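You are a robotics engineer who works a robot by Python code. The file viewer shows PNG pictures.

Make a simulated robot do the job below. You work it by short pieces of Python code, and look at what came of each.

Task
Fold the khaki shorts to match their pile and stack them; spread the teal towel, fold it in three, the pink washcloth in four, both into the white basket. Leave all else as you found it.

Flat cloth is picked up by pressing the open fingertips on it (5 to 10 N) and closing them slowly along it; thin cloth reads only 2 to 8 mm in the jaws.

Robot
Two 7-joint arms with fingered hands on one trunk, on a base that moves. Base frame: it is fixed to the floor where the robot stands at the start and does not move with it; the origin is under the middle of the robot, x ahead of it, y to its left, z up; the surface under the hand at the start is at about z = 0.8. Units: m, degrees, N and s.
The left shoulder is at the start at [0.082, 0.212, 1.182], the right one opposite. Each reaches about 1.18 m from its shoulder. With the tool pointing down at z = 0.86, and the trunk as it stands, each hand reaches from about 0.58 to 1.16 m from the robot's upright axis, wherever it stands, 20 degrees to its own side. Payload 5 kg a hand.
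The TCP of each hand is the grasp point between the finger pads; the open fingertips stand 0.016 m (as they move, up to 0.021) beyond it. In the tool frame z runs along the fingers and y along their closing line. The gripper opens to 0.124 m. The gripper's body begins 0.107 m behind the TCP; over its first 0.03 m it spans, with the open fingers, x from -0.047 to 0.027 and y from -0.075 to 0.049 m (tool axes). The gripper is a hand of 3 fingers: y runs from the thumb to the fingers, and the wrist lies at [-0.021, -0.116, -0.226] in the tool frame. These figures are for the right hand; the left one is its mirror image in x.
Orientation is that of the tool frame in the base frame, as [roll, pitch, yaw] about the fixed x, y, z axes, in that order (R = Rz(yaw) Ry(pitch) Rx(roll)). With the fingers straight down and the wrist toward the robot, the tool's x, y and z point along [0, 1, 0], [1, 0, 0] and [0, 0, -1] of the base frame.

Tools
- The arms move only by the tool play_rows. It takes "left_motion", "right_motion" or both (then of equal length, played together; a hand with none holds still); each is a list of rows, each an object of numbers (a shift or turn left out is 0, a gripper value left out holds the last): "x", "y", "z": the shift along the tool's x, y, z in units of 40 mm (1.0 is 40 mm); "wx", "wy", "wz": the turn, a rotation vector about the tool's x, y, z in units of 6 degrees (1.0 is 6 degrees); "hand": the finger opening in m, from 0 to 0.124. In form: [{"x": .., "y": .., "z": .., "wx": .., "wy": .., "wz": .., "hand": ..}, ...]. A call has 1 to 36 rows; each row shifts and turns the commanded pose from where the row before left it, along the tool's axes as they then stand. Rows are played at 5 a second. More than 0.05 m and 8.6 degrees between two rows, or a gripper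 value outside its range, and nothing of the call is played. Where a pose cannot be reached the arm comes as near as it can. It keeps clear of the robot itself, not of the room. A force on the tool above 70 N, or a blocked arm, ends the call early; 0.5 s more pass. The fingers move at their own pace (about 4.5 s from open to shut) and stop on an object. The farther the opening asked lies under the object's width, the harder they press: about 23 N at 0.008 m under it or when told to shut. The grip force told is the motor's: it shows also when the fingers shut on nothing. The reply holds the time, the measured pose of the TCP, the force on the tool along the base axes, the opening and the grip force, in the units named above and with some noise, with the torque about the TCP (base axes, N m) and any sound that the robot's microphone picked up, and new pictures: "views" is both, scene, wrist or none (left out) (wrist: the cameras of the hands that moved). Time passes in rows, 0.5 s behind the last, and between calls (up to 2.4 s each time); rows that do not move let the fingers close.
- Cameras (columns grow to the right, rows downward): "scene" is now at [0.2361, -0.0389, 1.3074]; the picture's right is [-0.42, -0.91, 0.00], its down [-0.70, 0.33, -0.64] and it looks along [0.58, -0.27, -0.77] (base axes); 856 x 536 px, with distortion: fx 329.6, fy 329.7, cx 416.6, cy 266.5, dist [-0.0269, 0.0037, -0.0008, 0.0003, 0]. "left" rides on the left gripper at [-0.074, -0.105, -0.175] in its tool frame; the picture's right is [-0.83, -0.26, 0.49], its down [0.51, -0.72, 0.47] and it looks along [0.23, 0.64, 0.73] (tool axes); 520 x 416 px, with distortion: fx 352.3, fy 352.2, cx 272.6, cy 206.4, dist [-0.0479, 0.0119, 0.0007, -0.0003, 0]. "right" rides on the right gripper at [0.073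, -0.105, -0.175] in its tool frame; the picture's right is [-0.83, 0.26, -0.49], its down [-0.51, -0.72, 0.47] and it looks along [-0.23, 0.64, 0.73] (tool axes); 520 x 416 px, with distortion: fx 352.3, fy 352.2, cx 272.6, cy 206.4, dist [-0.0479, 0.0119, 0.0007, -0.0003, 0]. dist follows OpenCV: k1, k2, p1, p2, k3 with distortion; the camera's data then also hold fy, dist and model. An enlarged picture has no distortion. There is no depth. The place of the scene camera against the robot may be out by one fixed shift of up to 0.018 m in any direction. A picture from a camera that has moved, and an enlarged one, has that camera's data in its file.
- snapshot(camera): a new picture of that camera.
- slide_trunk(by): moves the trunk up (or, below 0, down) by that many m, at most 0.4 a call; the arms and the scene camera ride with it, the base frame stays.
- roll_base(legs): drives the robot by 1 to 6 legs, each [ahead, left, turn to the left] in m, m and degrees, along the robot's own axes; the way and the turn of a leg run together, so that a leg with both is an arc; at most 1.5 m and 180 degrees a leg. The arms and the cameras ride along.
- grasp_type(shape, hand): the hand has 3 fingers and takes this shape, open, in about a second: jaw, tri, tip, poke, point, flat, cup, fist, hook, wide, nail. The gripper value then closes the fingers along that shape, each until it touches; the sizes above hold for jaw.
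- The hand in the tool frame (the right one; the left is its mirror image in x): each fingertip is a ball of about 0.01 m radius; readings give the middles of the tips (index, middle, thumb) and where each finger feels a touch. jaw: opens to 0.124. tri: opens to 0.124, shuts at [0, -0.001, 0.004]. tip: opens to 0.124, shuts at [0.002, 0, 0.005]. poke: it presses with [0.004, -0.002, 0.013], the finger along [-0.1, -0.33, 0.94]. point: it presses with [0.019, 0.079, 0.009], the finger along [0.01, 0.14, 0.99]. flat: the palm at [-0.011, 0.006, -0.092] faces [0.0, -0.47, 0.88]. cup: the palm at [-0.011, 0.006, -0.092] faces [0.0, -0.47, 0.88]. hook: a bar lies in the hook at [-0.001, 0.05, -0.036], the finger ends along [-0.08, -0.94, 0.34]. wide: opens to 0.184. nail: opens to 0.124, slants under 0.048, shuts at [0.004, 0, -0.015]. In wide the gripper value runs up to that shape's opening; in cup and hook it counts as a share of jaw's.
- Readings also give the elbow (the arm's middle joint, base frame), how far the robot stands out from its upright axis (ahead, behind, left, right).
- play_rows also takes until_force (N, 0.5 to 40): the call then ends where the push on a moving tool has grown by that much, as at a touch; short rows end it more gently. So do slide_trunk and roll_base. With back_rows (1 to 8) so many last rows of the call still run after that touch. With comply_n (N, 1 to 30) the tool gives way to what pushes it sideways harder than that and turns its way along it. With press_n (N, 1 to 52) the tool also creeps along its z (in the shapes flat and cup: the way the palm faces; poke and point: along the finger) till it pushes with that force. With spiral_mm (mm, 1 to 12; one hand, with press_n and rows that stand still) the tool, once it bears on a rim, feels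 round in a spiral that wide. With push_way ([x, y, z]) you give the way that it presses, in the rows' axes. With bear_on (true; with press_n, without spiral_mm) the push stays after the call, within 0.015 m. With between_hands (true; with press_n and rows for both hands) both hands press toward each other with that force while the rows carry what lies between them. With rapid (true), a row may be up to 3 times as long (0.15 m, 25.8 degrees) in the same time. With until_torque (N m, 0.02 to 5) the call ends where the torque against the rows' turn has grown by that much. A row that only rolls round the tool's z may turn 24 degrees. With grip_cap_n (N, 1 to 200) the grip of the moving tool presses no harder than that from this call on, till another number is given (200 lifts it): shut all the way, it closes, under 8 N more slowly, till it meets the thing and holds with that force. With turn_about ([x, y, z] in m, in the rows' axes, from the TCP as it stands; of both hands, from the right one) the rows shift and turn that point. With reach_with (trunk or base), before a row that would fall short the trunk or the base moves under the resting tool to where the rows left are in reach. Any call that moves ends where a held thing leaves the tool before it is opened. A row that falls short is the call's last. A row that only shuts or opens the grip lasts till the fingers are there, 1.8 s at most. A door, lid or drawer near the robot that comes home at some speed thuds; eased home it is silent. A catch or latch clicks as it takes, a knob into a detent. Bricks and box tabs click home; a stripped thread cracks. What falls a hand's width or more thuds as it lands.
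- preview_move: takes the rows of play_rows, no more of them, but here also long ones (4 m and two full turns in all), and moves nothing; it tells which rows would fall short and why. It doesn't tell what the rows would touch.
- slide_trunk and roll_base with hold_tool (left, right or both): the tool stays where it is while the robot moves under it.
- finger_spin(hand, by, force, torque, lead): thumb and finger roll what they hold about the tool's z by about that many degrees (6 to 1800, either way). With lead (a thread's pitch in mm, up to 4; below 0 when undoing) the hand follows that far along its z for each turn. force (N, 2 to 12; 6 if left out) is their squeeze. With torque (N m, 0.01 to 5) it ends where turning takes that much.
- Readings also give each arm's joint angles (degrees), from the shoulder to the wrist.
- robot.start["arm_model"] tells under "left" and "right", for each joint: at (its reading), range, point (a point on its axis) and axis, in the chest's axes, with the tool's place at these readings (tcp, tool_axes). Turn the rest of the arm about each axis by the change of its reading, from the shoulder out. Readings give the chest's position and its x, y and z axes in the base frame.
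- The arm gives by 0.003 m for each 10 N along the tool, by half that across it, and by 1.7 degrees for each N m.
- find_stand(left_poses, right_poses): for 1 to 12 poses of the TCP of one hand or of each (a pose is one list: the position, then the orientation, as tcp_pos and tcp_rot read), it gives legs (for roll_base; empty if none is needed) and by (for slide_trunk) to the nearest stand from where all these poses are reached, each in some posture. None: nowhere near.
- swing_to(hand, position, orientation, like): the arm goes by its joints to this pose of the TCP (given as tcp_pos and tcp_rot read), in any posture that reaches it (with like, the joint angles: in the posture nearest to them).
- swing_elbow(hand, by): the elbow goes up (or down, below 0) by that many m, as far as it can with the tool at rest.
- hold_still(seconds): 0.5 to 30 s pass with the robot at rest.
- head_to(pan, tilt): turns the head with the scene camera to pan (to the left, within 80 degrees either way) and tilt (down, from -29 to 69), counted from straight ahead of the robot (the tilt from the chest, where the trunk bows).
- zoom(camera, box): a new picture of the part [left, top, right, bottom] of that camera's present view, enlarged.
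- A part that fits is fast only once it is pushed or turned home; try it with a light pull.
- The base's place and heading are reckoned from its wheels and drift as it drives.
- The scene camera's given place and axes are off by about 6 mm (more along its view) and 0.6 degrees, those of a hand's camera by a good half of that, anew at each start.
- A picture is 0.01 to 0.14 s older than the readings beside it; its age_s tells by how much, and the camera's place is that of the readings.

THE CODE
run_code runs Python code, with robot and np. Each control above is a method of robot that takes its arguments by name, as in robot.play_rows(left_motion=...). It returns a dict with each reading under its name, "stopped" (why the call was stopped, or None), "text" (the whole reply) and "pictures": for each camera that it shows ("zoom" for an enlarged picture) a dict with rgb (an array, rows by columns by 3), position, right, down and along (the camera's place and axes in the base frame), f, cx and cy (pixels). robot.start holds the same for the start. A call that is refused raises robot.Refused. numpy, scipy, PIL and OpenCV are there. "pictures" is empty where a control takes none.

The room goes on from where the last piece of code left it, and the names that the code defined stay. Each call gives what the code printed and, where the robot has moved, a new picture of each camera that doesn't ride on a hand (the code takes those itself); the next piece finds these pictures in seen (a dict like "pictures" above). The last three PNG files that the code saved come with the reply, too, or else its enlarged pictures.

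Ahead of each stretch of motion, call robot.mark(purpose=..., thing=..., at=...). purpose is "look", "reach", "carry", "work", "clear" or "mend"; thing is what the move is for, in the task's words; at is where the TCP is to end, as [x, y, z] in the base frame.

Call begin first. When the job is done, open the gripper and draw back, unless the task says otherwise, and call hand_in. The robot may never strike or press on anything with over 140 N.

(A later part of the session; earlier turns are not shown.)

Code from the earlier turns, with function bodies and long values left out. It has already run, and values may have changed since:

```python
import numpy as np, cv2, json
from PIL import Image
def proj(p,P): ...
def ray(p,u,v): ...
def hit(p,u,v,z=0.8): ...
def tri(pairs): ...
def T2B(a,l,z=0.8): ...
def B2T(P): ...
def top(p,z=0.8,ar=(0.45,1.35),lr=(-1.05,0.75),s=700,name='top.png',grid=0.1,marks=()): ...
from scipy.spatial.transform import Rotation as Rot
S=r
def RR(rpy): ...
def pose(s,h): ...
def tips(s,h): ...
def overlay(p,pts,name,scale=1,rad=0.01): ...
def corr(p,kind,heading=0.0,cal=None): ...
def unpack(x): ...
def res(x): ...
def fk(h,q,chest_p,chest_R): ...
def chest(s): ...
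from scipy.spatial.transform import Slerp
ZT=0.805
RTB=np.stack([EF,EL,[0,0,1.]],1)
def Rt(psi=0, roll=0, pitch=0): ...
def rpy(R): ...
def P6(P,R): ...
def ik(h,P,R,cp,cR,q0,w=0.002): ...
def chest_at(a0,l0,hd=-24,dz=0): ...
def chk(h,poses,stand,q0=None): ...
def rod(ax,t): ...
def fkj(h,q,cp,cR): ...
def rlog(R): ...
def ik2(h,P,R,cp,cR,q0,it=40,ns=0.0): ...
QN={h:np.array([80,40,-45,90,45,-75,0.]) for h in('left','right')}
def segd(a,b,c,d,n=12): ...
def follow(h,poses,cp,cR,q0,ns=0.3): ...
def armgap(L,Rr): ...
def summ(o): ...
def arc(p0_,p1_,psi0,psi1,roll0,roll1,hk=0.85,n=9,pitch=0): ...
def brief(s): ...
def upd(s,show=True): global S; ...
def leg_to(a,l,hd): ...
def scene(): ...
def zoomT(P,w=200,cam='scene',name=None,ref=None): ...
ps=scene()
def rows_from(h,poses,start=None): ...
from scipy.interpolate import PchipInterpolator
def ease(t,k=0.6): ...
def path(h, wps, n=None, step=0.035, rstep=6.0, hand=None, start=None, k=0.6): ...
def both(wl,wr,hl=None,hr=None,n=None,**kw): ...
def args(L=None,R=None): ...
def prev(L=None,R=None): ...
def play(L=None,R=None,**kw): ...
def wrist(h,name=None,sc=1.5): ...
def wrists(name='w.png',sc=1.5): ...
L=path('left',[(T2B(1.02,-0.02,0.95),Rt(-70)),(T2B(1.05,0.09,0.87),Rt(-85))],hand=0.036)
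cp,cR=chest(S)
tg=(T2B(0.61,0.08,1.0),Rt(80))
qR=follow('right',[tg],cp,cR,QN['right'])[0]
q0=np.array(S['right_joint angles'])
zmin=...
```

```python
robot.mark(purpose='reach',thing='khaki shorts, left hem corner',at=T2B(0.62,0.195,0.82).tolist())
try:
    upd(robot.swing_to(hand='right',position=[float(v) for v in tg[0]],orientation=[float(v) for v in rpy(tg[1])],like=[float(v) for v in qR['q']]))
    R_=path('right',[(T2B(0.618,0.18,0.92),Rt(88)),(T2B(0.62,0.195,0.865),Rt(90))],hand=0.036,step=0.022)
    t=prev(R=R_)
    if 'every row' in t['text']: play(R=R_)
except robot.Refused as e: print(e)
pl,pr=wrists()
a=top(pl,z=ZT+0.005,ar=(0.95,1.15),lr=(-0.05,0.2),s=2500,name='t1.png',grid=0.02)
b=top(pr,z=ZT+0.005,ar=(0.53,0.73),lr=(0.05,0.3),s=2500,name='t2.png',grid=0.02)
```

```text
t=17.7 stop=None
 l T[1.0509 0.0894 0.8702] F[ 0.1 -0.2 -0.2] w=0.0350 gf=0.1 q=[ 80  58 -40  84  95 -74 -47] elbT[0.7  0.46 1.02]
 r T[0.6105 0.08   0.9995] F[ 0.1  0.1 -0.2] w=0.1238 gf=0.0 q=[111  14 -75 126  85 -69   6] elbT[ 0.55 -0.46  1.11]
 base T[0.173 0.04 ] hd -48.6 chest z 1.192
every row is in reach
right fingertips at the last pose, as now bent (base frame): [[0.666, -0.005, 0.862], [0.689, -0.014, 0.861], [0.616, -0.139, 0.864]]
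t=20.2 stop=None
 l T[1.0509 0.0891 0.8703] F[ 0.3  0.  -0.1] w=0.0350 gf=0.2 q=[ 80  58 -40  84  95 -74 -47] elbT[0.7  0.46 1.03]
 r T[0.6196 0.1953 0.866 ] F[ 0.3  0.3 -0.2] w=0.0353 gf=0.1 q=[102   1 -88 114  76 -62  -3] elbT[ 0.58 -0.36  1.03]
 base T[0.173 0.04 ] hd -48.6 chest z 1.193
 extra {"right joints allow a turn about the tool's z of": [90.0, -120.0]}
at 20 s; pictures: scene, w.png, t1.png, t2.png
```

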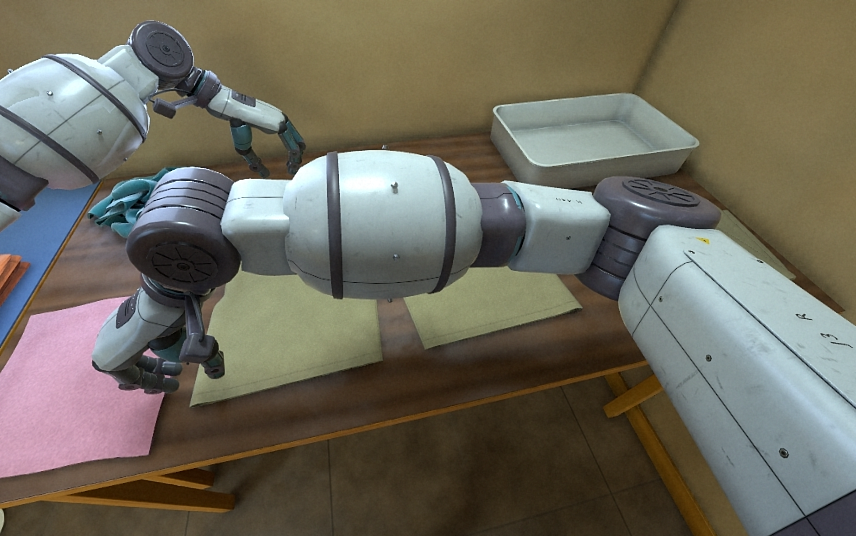

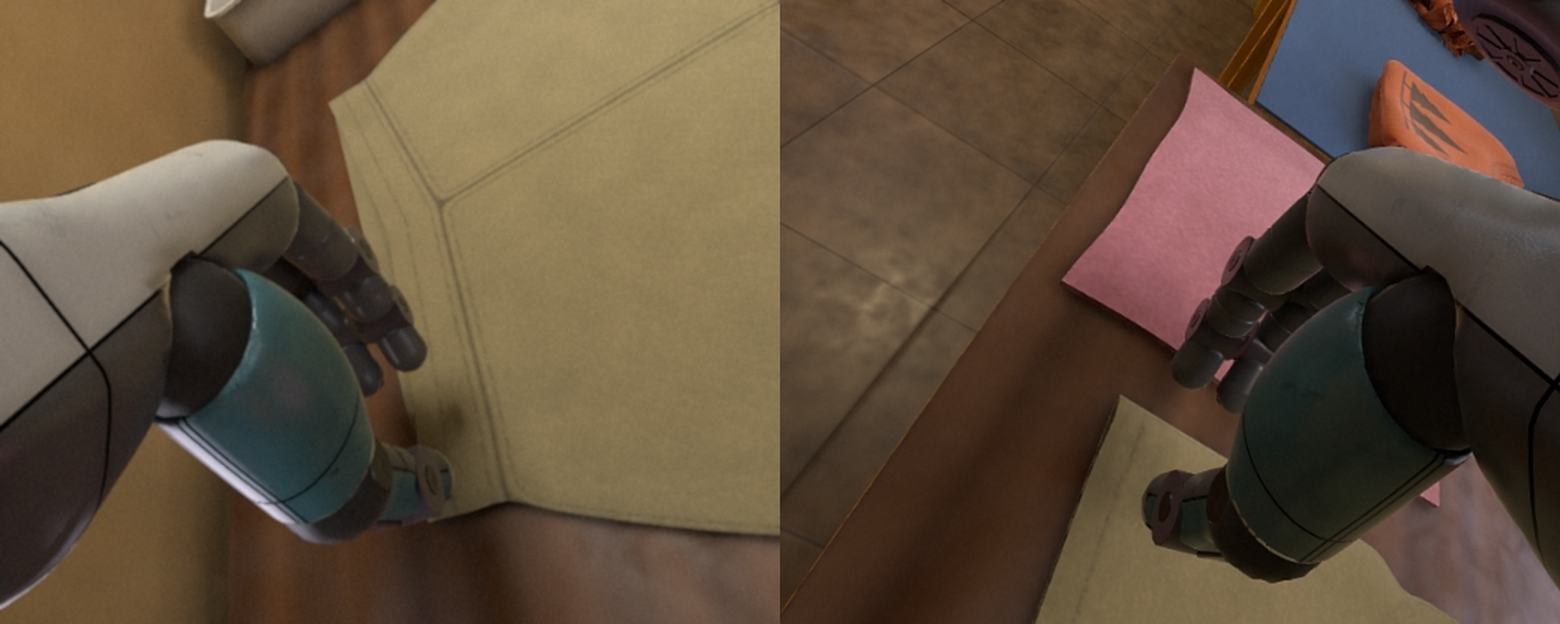

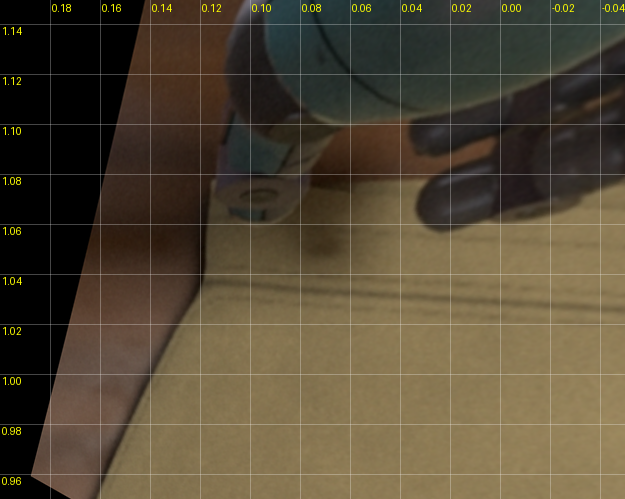

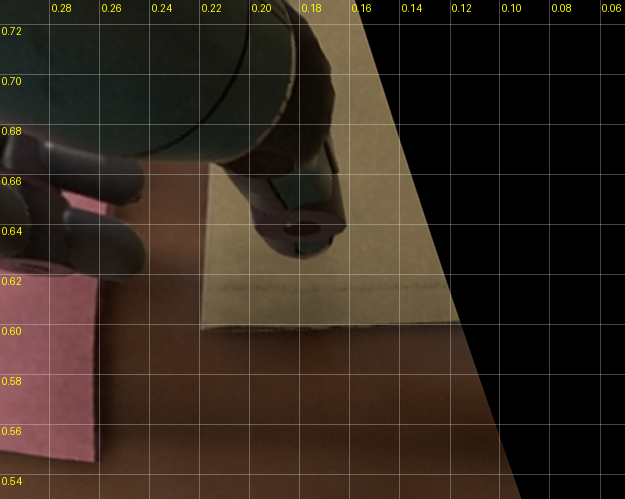

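```python
robot.mark(purpose='reach',thing='khaki shorts, left side seam',at=T2B(1.05,0.088,0.82).tolist())
L,R_=both([(T2B(1.05,0.088,0.843),Rt(-85))],[(T2B(0.624,0.191,0.843),Rt(90))],n=3)
L+= [L[-1]]*9;R_+=[R_[-1]]*9
s=play(L,R_,press_n=7)
print(s['text'])
```

```text
t=22.8 stop=None
 l T[1.0494 0.0877 0.8163] F[0.1 0.1 6.3] w=0.0355 gf=0.1 q=[ 76  57 -40  82  94 -71 -50] elbT[0.7  0.45 1.  ]
 r T[0.6238 0.1909 0.819 ] F[ 1.4 -0.4  7.2] w=0.0355 gf=0.0 q=[ 99   2 -91 112  73 -60  -6] elbT[ 0.57 -0.36  1.  ]
 base T[0.173 0.04 ] hd -48.6 chest z 1.193
 extra {'left_mean force': [0.25, 0.08, 1.66], 'right_mean force': [0.32, -0.13, 1.66], "left joints allow a turn about the tool's z of": [130.0, -200.0], "right joints allow a turn about the tool's z of": [130.0, -130.0]}
time: 22.8
left_tcp_pos: [0.9944, -0.3467, 0.8163]
left_tcp_rot: [179.6, 0.1, -19.1]
left_force: [0.1, 0.1, 6.3]
left_mean force: [0.25, 0.08, 1.66]
left_moment: [-0.15, 0.06, 0.01]
left_grip_width: 0.0355
left_grip_force: 0.1
left_shape: jaw
left_fingertips: [[-0.0078, 0.0273, 0.0052], [0.0152, 0.0274, 0.0046], [-0.0004, -0.0292, 0.0041]]
left_joint angles: [76.5, 56.8, -40.1, 82.4, 93.9, -71.1, -49.5]
left_elbow: [0.8219, 0.132, 1.0049]
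right_tcp_pos: [0.6475, -0.0793, 0.819]
right_tcp_rot: [-179.9, 0.0, 156.0]
right_force: [1.1, -0.9, 7.2]
right_mean force: [0.32, -0.13, 1.66]
right_moment: [-0.1, 0.02, 0.01]
right_grip_width: 0.0355
right_grip_force: 0.0
right_shape: jaw
right_fingertips: [[0.0077, 0.0285, 0.0048], [-0.0151, 0.0284, 0.0058], [-0.0003, -0.0284, 0.0035]]
right_joint angles: [99.3, 2.1, -90.6, 112.5, 73.1, -60.2, -6.3]
right_elbow: [0.3749, -0.5601, 1.004]
left joints allow a turn about the tool's z of: [130.0, -200.0]
right joints allow a turn about the tool's z of: [130.0, -130.0]
trunk travel left (down, up): [-0.376, 0.187]
robot x, y, heading: [0.1741, -0.0339, -48.6]
stands out: [0.84, 0.28, 0.69, 0.28]
chest position: [0.2146, -0.0847, 1.1927]
chest axes: [[0.565, -0.6436, -0.5163], [0.7517, 0.6595, 0.0005], [0.3402, -0.3884, 0.8564]]
head pan, tilt: [12.0, 52.0]
at 23 s; pictures: scene
```

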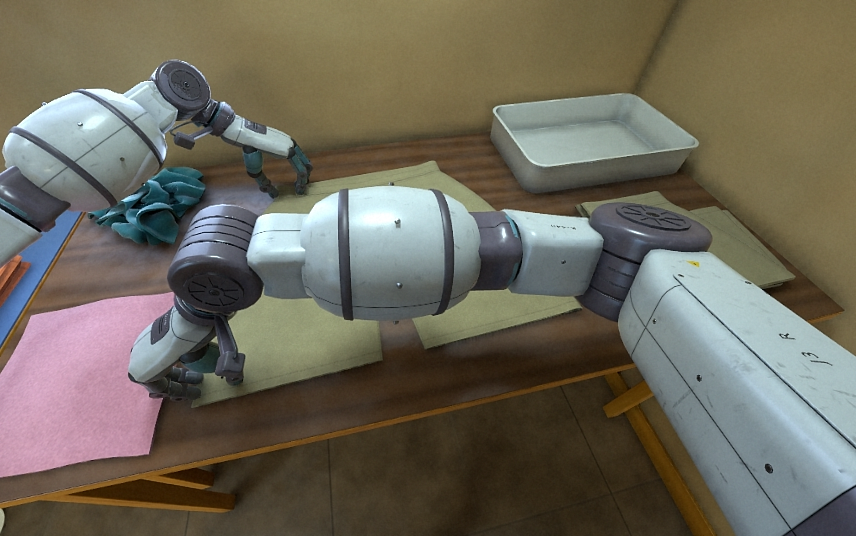

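```python
robot.mark(purpose='work',thing='khaki shorts, pinch the left side seam',at=S['left_tcp_pos'])
def closerows(w0,dw=0.005,extra=3):
    ws=list(np.arange(w0-dw,0.004,-dw))+[0.0]*(1+extra)
    return [dict(hand=float(w)) for w in ws]
cr=closerows(0.036)
upd(robot.play_rows(left_motion=cr,right_motion=cr,press_n=7))
pl,pr=wrists()
zoomT(T2B(1.05,0.088,0.82),w=150,name='z1.png');zoomT(T2B(0.624,0.19,0.82),w=200,name='z2.png');
```

```text
t=26.6 stop=None
 l T[1.0491 0.0863 0.8159] F[-1.4 -2.   8.2] w=0.0079 gf=22.5 q=[ 76  57 -40  82  94 -71 -50] elbT[0.7  0.45 1.  ]
 r T[0.6235 0.1908 0.8179] F[ 1.4 -0.   8.1] w=0.0067 gf=23.8 q=[ 99   2 -91 112  73 -60  -6] elbT[ 0.57 -0.36  1.  ]
 base T[0.173 0.04 ] hd -48.6 chest z 1.193
 extra {'left_mean force': [-1.05, -0.8, 6.8], 'right_mean force': [0.75, -0.28, 6.52], "left joints allow a turn about the tool's z of": [130.0, -200.0], "right joints allow a turn about the tool's z of": [130.0, -130.0]}
at 27 s; pictures: scene, w.png, z1.png, z2.png
```

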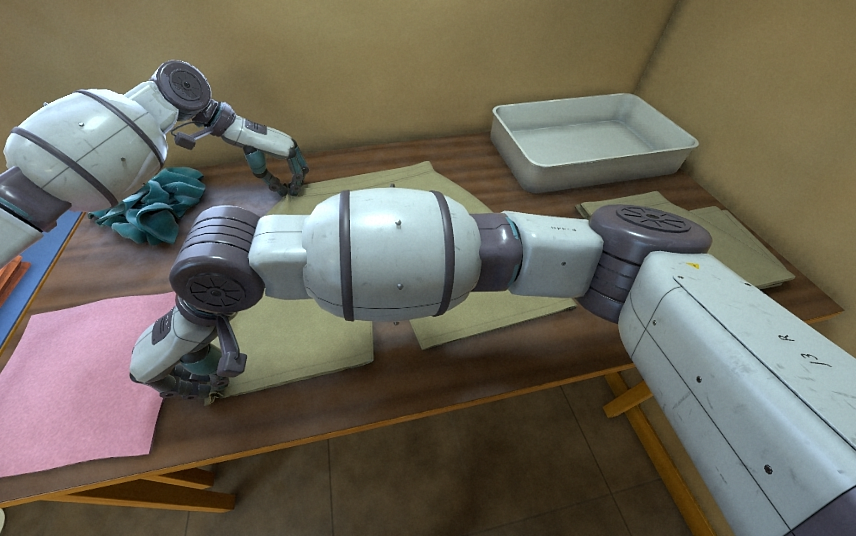

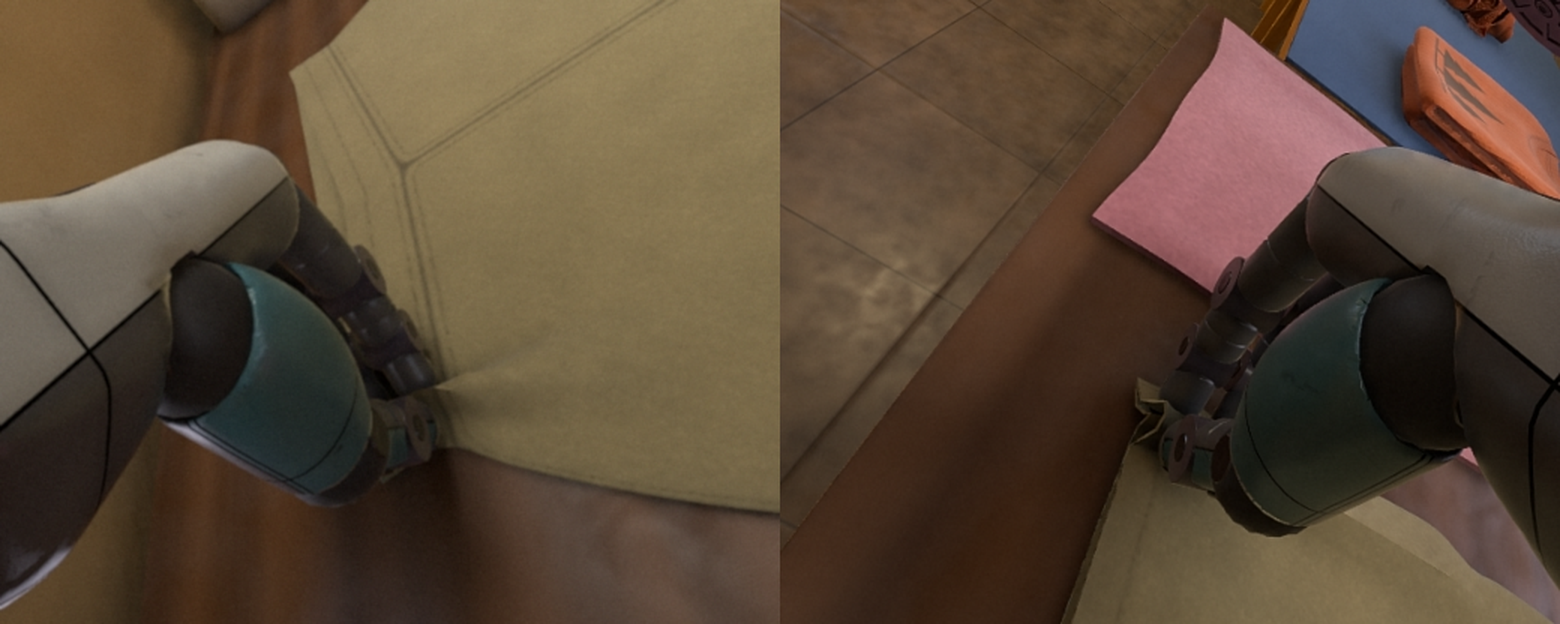

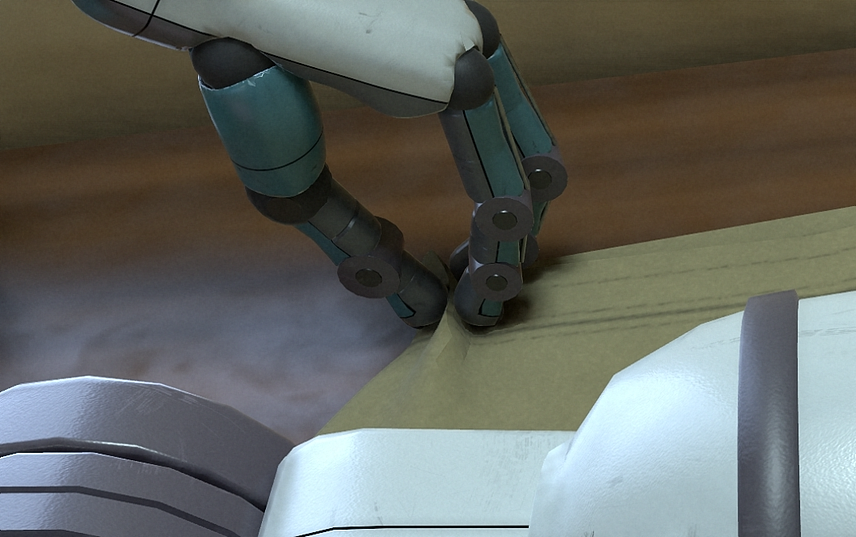

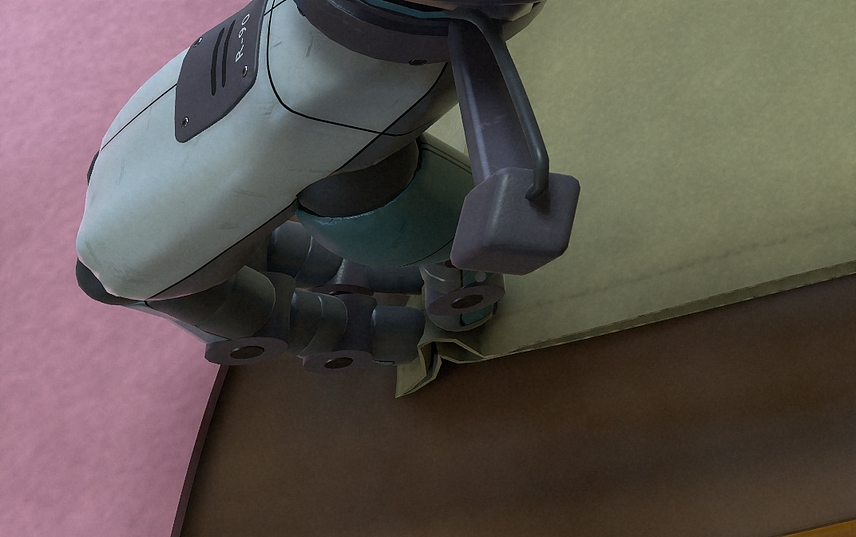

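```python
ps=scene();top(ps,z=ZT+0.002,ar=(0.5,1.2),lr=(-0.5,0.35),s=1200,name='top.png',grid=0.05);
print(B2T(hit(pl,290/1.5,72/1.5,0.812)),B2T(hit(pl,404/1.5,165/1.5,0.808)))
```

```text
[ 1.09276714 -0.25742914  0.812     ] [ 1.02147749 -0.06471486  0.808     ]
at 27 s; pictures: top.png
```

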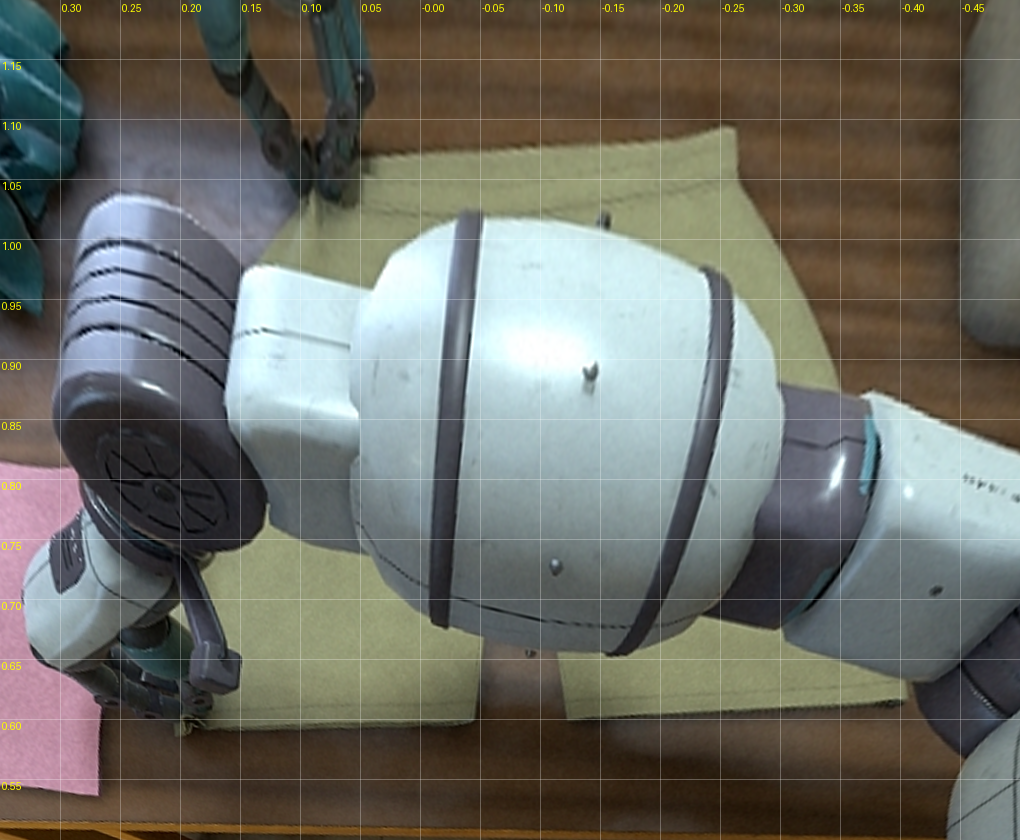

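```python
def foldarc(h,end,psi1,roll1=0,pitch1=0,hk=0.85,n=28,zend=0.832,lin=0.5,hmax=None):
    P,R=pose(S,h);p0_=B2T(P);p1_=np.array([end[0],end[1],zend]);r_=np.linalg.norm((p1_-p0_)[:2])/2
    H=hk*r_ if hmax is None else hmax
    sl=Slerp([0,1],Rot.from_matrix([R,Rt(psi1,roll1,pitch1)]));o=[]
    for t in ease(np.arange(1,n+1)/n,0.5):
        f=lin*t+(1-lin)*(1-np.cos(np.pi*t))/2;c=p0_+(p1_-p0_)*f
        o.append((T2B(c[0],c[1],c[2]+H*np.sin(np.pi*t)),sl(min(1,t)).as_matrix(),None))
    return o
L=foldarc('left',(1.062,-0.228),-85,30,n=30,zend=0.836);R_=foldarc('right',(0.643,-0.366),90,30,n=30,zend=0.836)
t=prev(L,R_)
if 'every row' in t['text']:
    robot.mark(purpose='work',thing='khaki shorts, fold left half onto right half',at=L[-1][0].tolist())
    play(L,R_)
    pl,pr=wrists();ps=scene();top(ps,z=ZT+0.006,ar=(0.5,1.2),lr=(-0.5,0.35),s=1200,name='top.png',grid=0.05);
```

```text
every row is in reach
left fingertips at the last pose, as now bent (base frame): [[0.87, -0.644, 0.818], [0.892, -0.653, 0.819], [0.881, -0.63, 0.831]]
right fingertips at the last pose, as now bent (base frame): [[0.438, -0.582, 0.834], [0.459, -0.593, 0.835], [0.438, -0.602, 0.826]]
t=33.1 stop=None
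 l T[ 1.0636 -0.2258  0.8286] F[-0.6 -1.1  0.5] w=0.0072 gf=22.8 q=[104  16 -63  51  65 -88 -32] elbT[0.79 0.1  1.06]
 r T[ 0.6458 -0.3658  0.8319] F[ 1.4  0.7 -0.1] w=0.0055 gf=22.7 q=[ 76  52 -52  95 130 -83 -85] elbT[ 0.23 -0.61  0.97]
 base T[0.173 0.04 ] hd -48.6 chest z 1.192
 extra {"left joints allow a turn about the tool's z of": [30.0, -140.0], "right joints allow a turn about the tool's z of": [230.0, -110.0]}
at 33 s; pictures: scene, w.png, top.png
```

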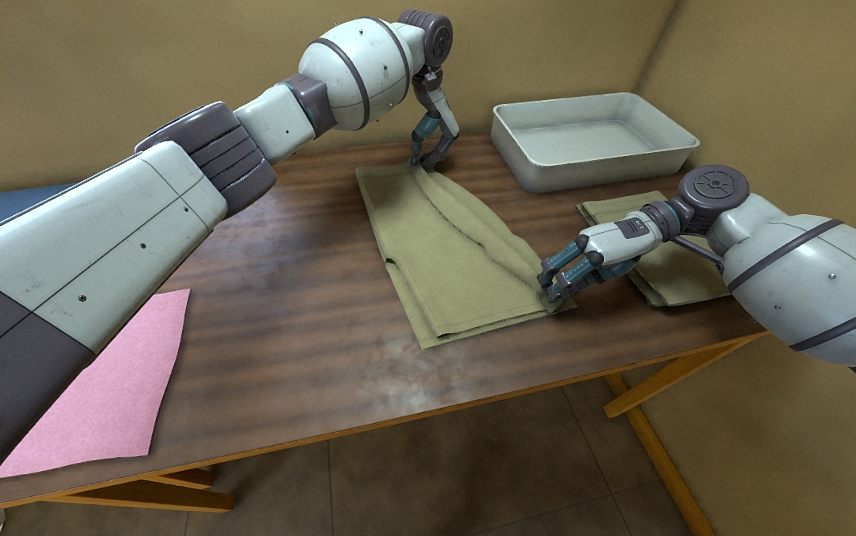

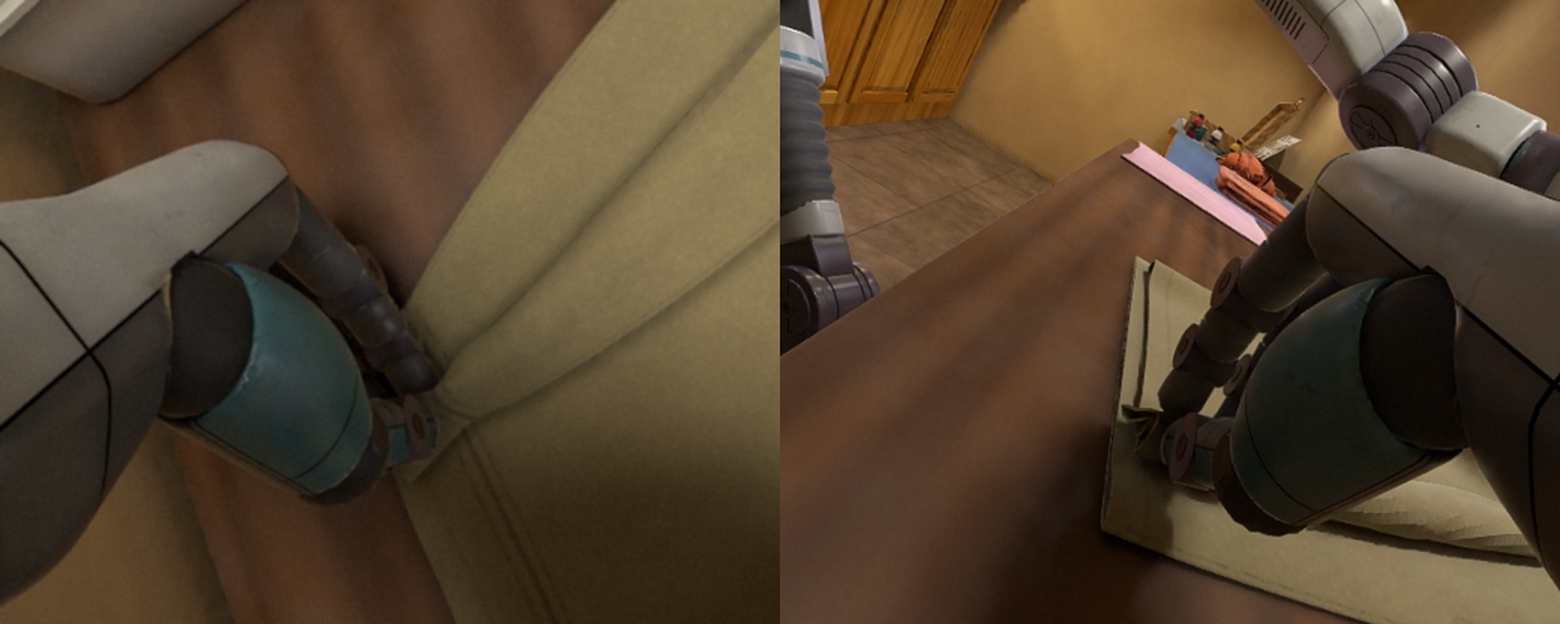

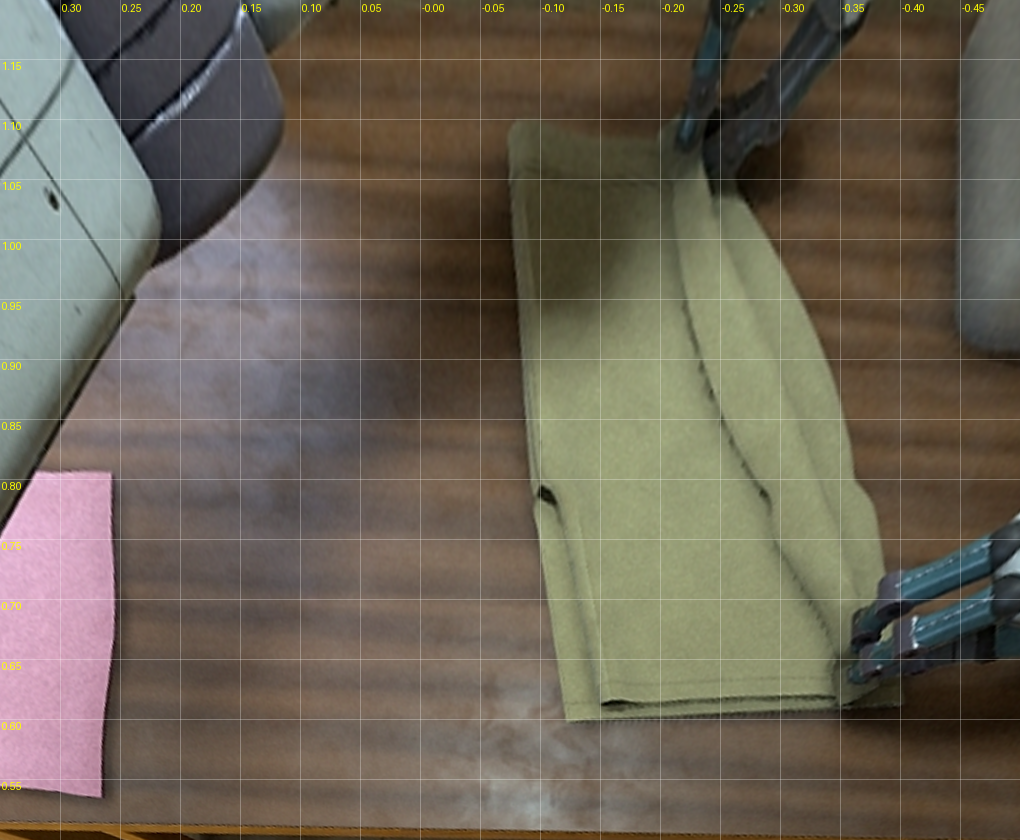

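```python
L,R_=both([(T2B(1.05,-0.15,0.89),Rt(-85,20)),(T2B(1.047,-0.075,0.932),Rt(-85,15)),(T2B(1.05,-0.14,0.885),Rt(-85,18)),(T2B(1.053,-0.205,0.834),Rt(-85,20))],
          [(T2B(0.638,-0.24,0.95),Rt(90,20)),(T2B(0.628,-0.10,1.04),Rt(90,15)),(T2B(0.632,-0.225,0.94),Rt(90,18)),(T2B(0.636,-0.348,0.834),Rt(90,20))],n=26,k=0.3)
t=prev(L,R_)
if 'every row' in t['text']:
    robot.mark(purpose='mend',thing='khaki shorts, lay the half edge on edge',at=L[-1][0].tolist())
    play(L,R_)
    pl,pr=wrists();ps=scene();top(ps,z=ZT+0.006,ar=(0.5,1.2),lr=(-0.5,0.35),s=1200,name='top.png',grid=0.05);
    zoomT(T2B(0.8,-0.25,0.82),w=330,name='z1.png');
```

```text
every row is in reach
left fingertips at the last pose, as now bent (base frame): [[0.868, -0.622, 0.826], [0.89, -0.628, 0.828], [0.88, -0.606, 0.835]]
right fingertips at the last pose, as now bent (base frame): [[0.436, -0.561, 0.834], [0.457, -0.575, 0.834], [0.436, -0.581, 0.83]]
t=39.0 stop=None
 l T[ 1.0528 -0.2051  0.8342] F[-0.8 -0.7  0.2] w=0.0072 gf=22.5 q=[ 99  24 -58  63  68 -84 -30] elbT[0.79 0.17 1.03]
 r T[ 0.6357 -0.3479  0.834 ] F[ 1.5  0.9 -0.3] w=0.0053 gf=23.2 q=[ 78  53 -54 103 122 -79 -78] elbT[ 0.22 -0.62  0.99]
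 base T[0.173 0.04 ] hd -48.6 chest z 1.192
 extra {"left joints allow a turn about the tool's z of": [50.0, -170.0], "right joints allow a turn about the tool's z of": [220.0, -120.0]}
at 39 s; pictures: scene, w.png, top.png, z1.png
```

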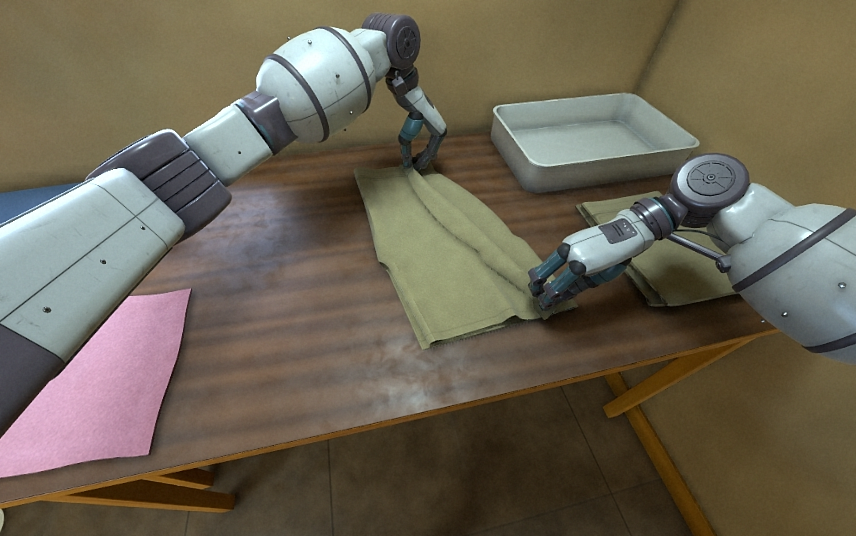

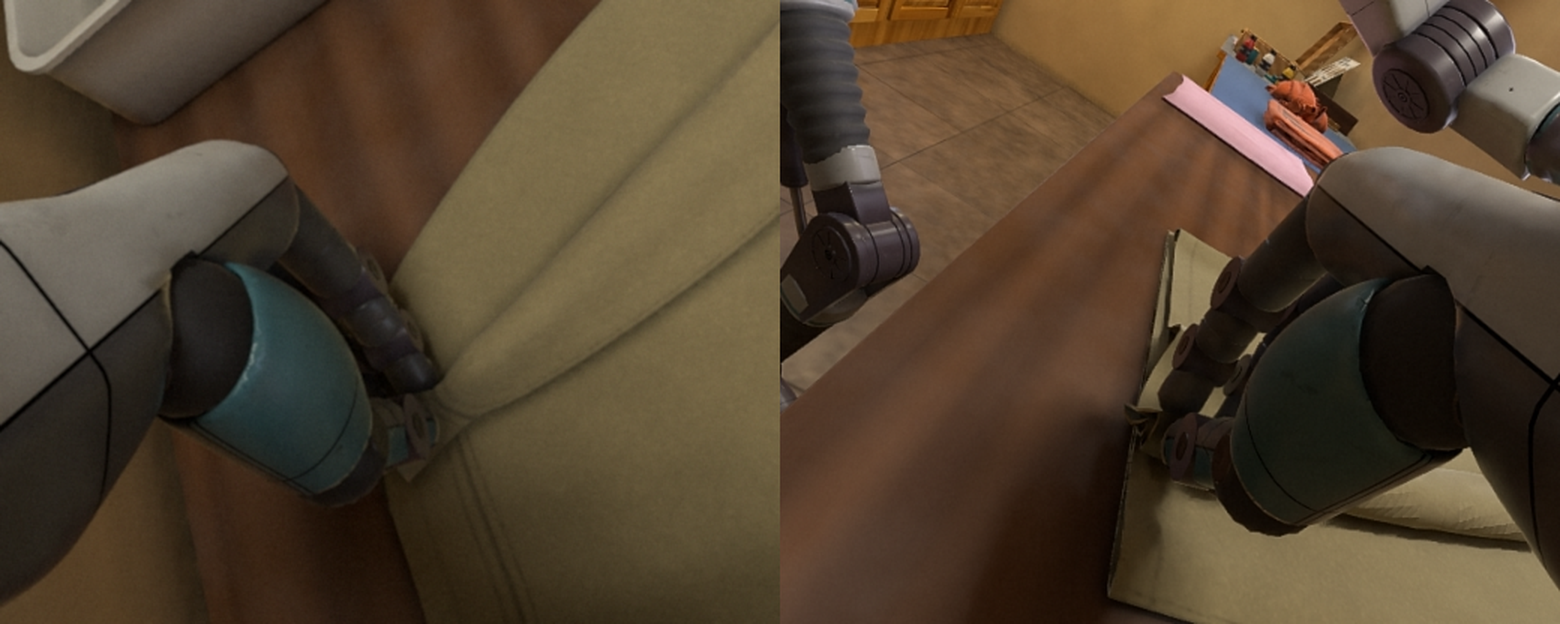

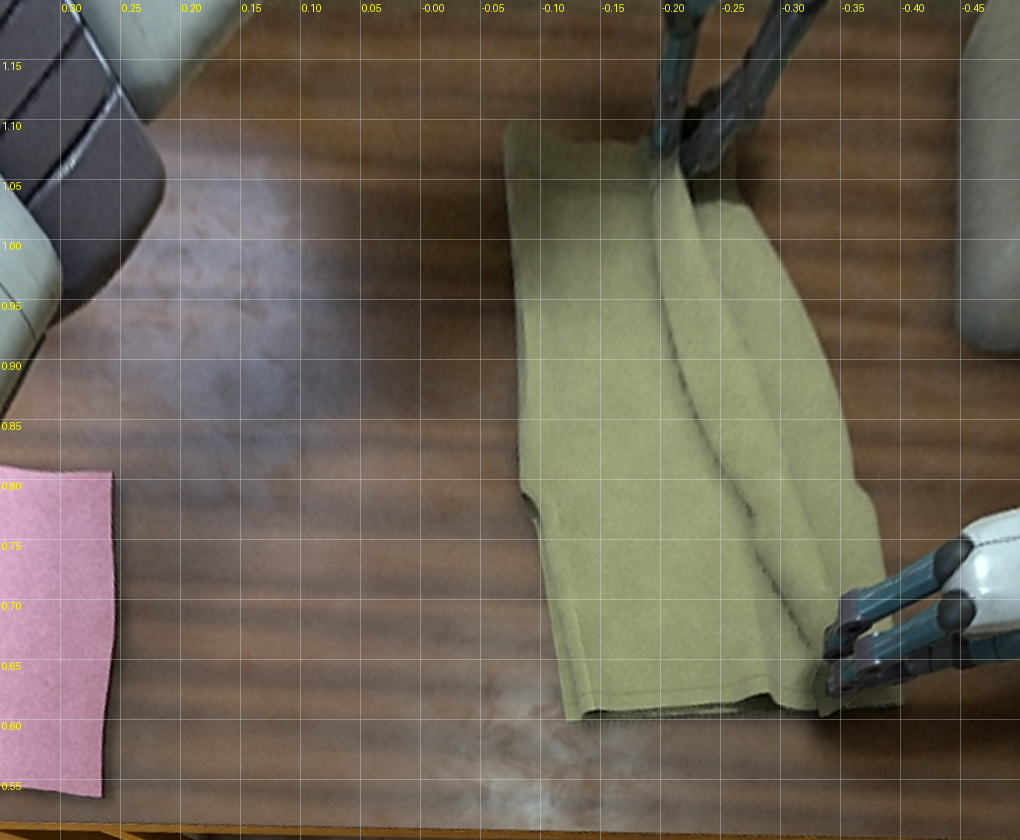

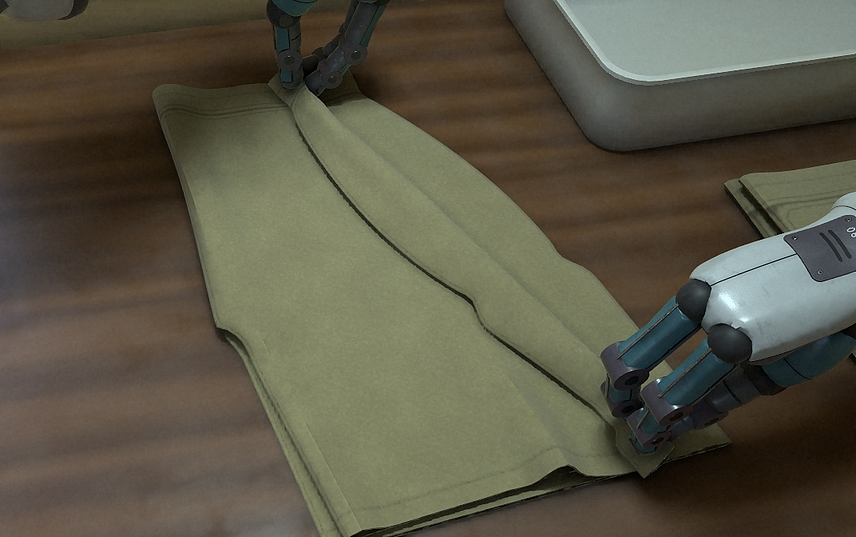

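```python
def stay(h,n,hand=None):
    P,R=pose(S,h);return [(P,R,hand)]*n
L,R_=both([(T2B(1.052,-0.25,0.828),Rt(-85,10)),(T2B(1.052,-0.305,0.83),Rt(-85,5)),(T2B(1.04,-0.32,0.88),Rt(-80,5))],
          [(T2B(0.64,-0.39,0.828),Rt(90,10)),(T2B(0.642,-0.445,0.83),Rt(90,5)),(T2B(0.65,-0.46,0.89),Rt(85,5))],n=14,hl=0.036,hr=0.036,k=0.3)
L=stay('left',4,0.036)+L;R_=stay('right',4,0.036)+R_
t=prev(L,R_)
if 'every row' in t['text']:
    robot.mark(purpose='clear',thing='khaki shorts',at=L[-1][0].tolist())
    play(L,R_)
    pl,pr=wrists();ps=scene();top(ps,z=ZT+0.006,ar=(0.5,1.2),lr=(-0.5,0.35),s=1200,name='top.png',grid=0.05);
    zoomT(T2B(0.8,-0.25,0.82),w=330,name='z1.png');
```

```text
every row is in reach
left fingertips at the last pose, as now bent (base frame): [[0.809, -0.724, 0.874], [0.832, -0.728, 0.876], [0.821, -0.707, 0.878]]
right fingertips at the last pose, as now bent (base frame): [[0.405, -0.67, 0.887], [0.425, -0.685, 0.887], [0.403, -0.69, 0.887]]
t=44.0 stop=None
 l T[ 1.0393 -0.3207  0.8792] F[ 0.2 -0.2  0. ] w=0.0362 gf=0.0 q=[ 99  19 -54  63  70 -74 -23] elbT[0.79 0.13 1.03]
 r T[ 0.6501 -0.4606  0.8894] F[ 0.1  0.  -0.1] w=0.0370 gf=0.2 q=[ 88  57 -55  99 114 -87 -72] elbT[ 0.22 -0.64  1.04]
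 base T[0.173 0.04 ] hd -48.6 chest z 1.192
 extra {"left joints allow a turn about the tool's z of": [50.0, -150.0], "right joints allow a turn about the tool's z of": [220.0, -120.0]}
at 44 s; pictures: scene, w.png, top.png, z1.png
```

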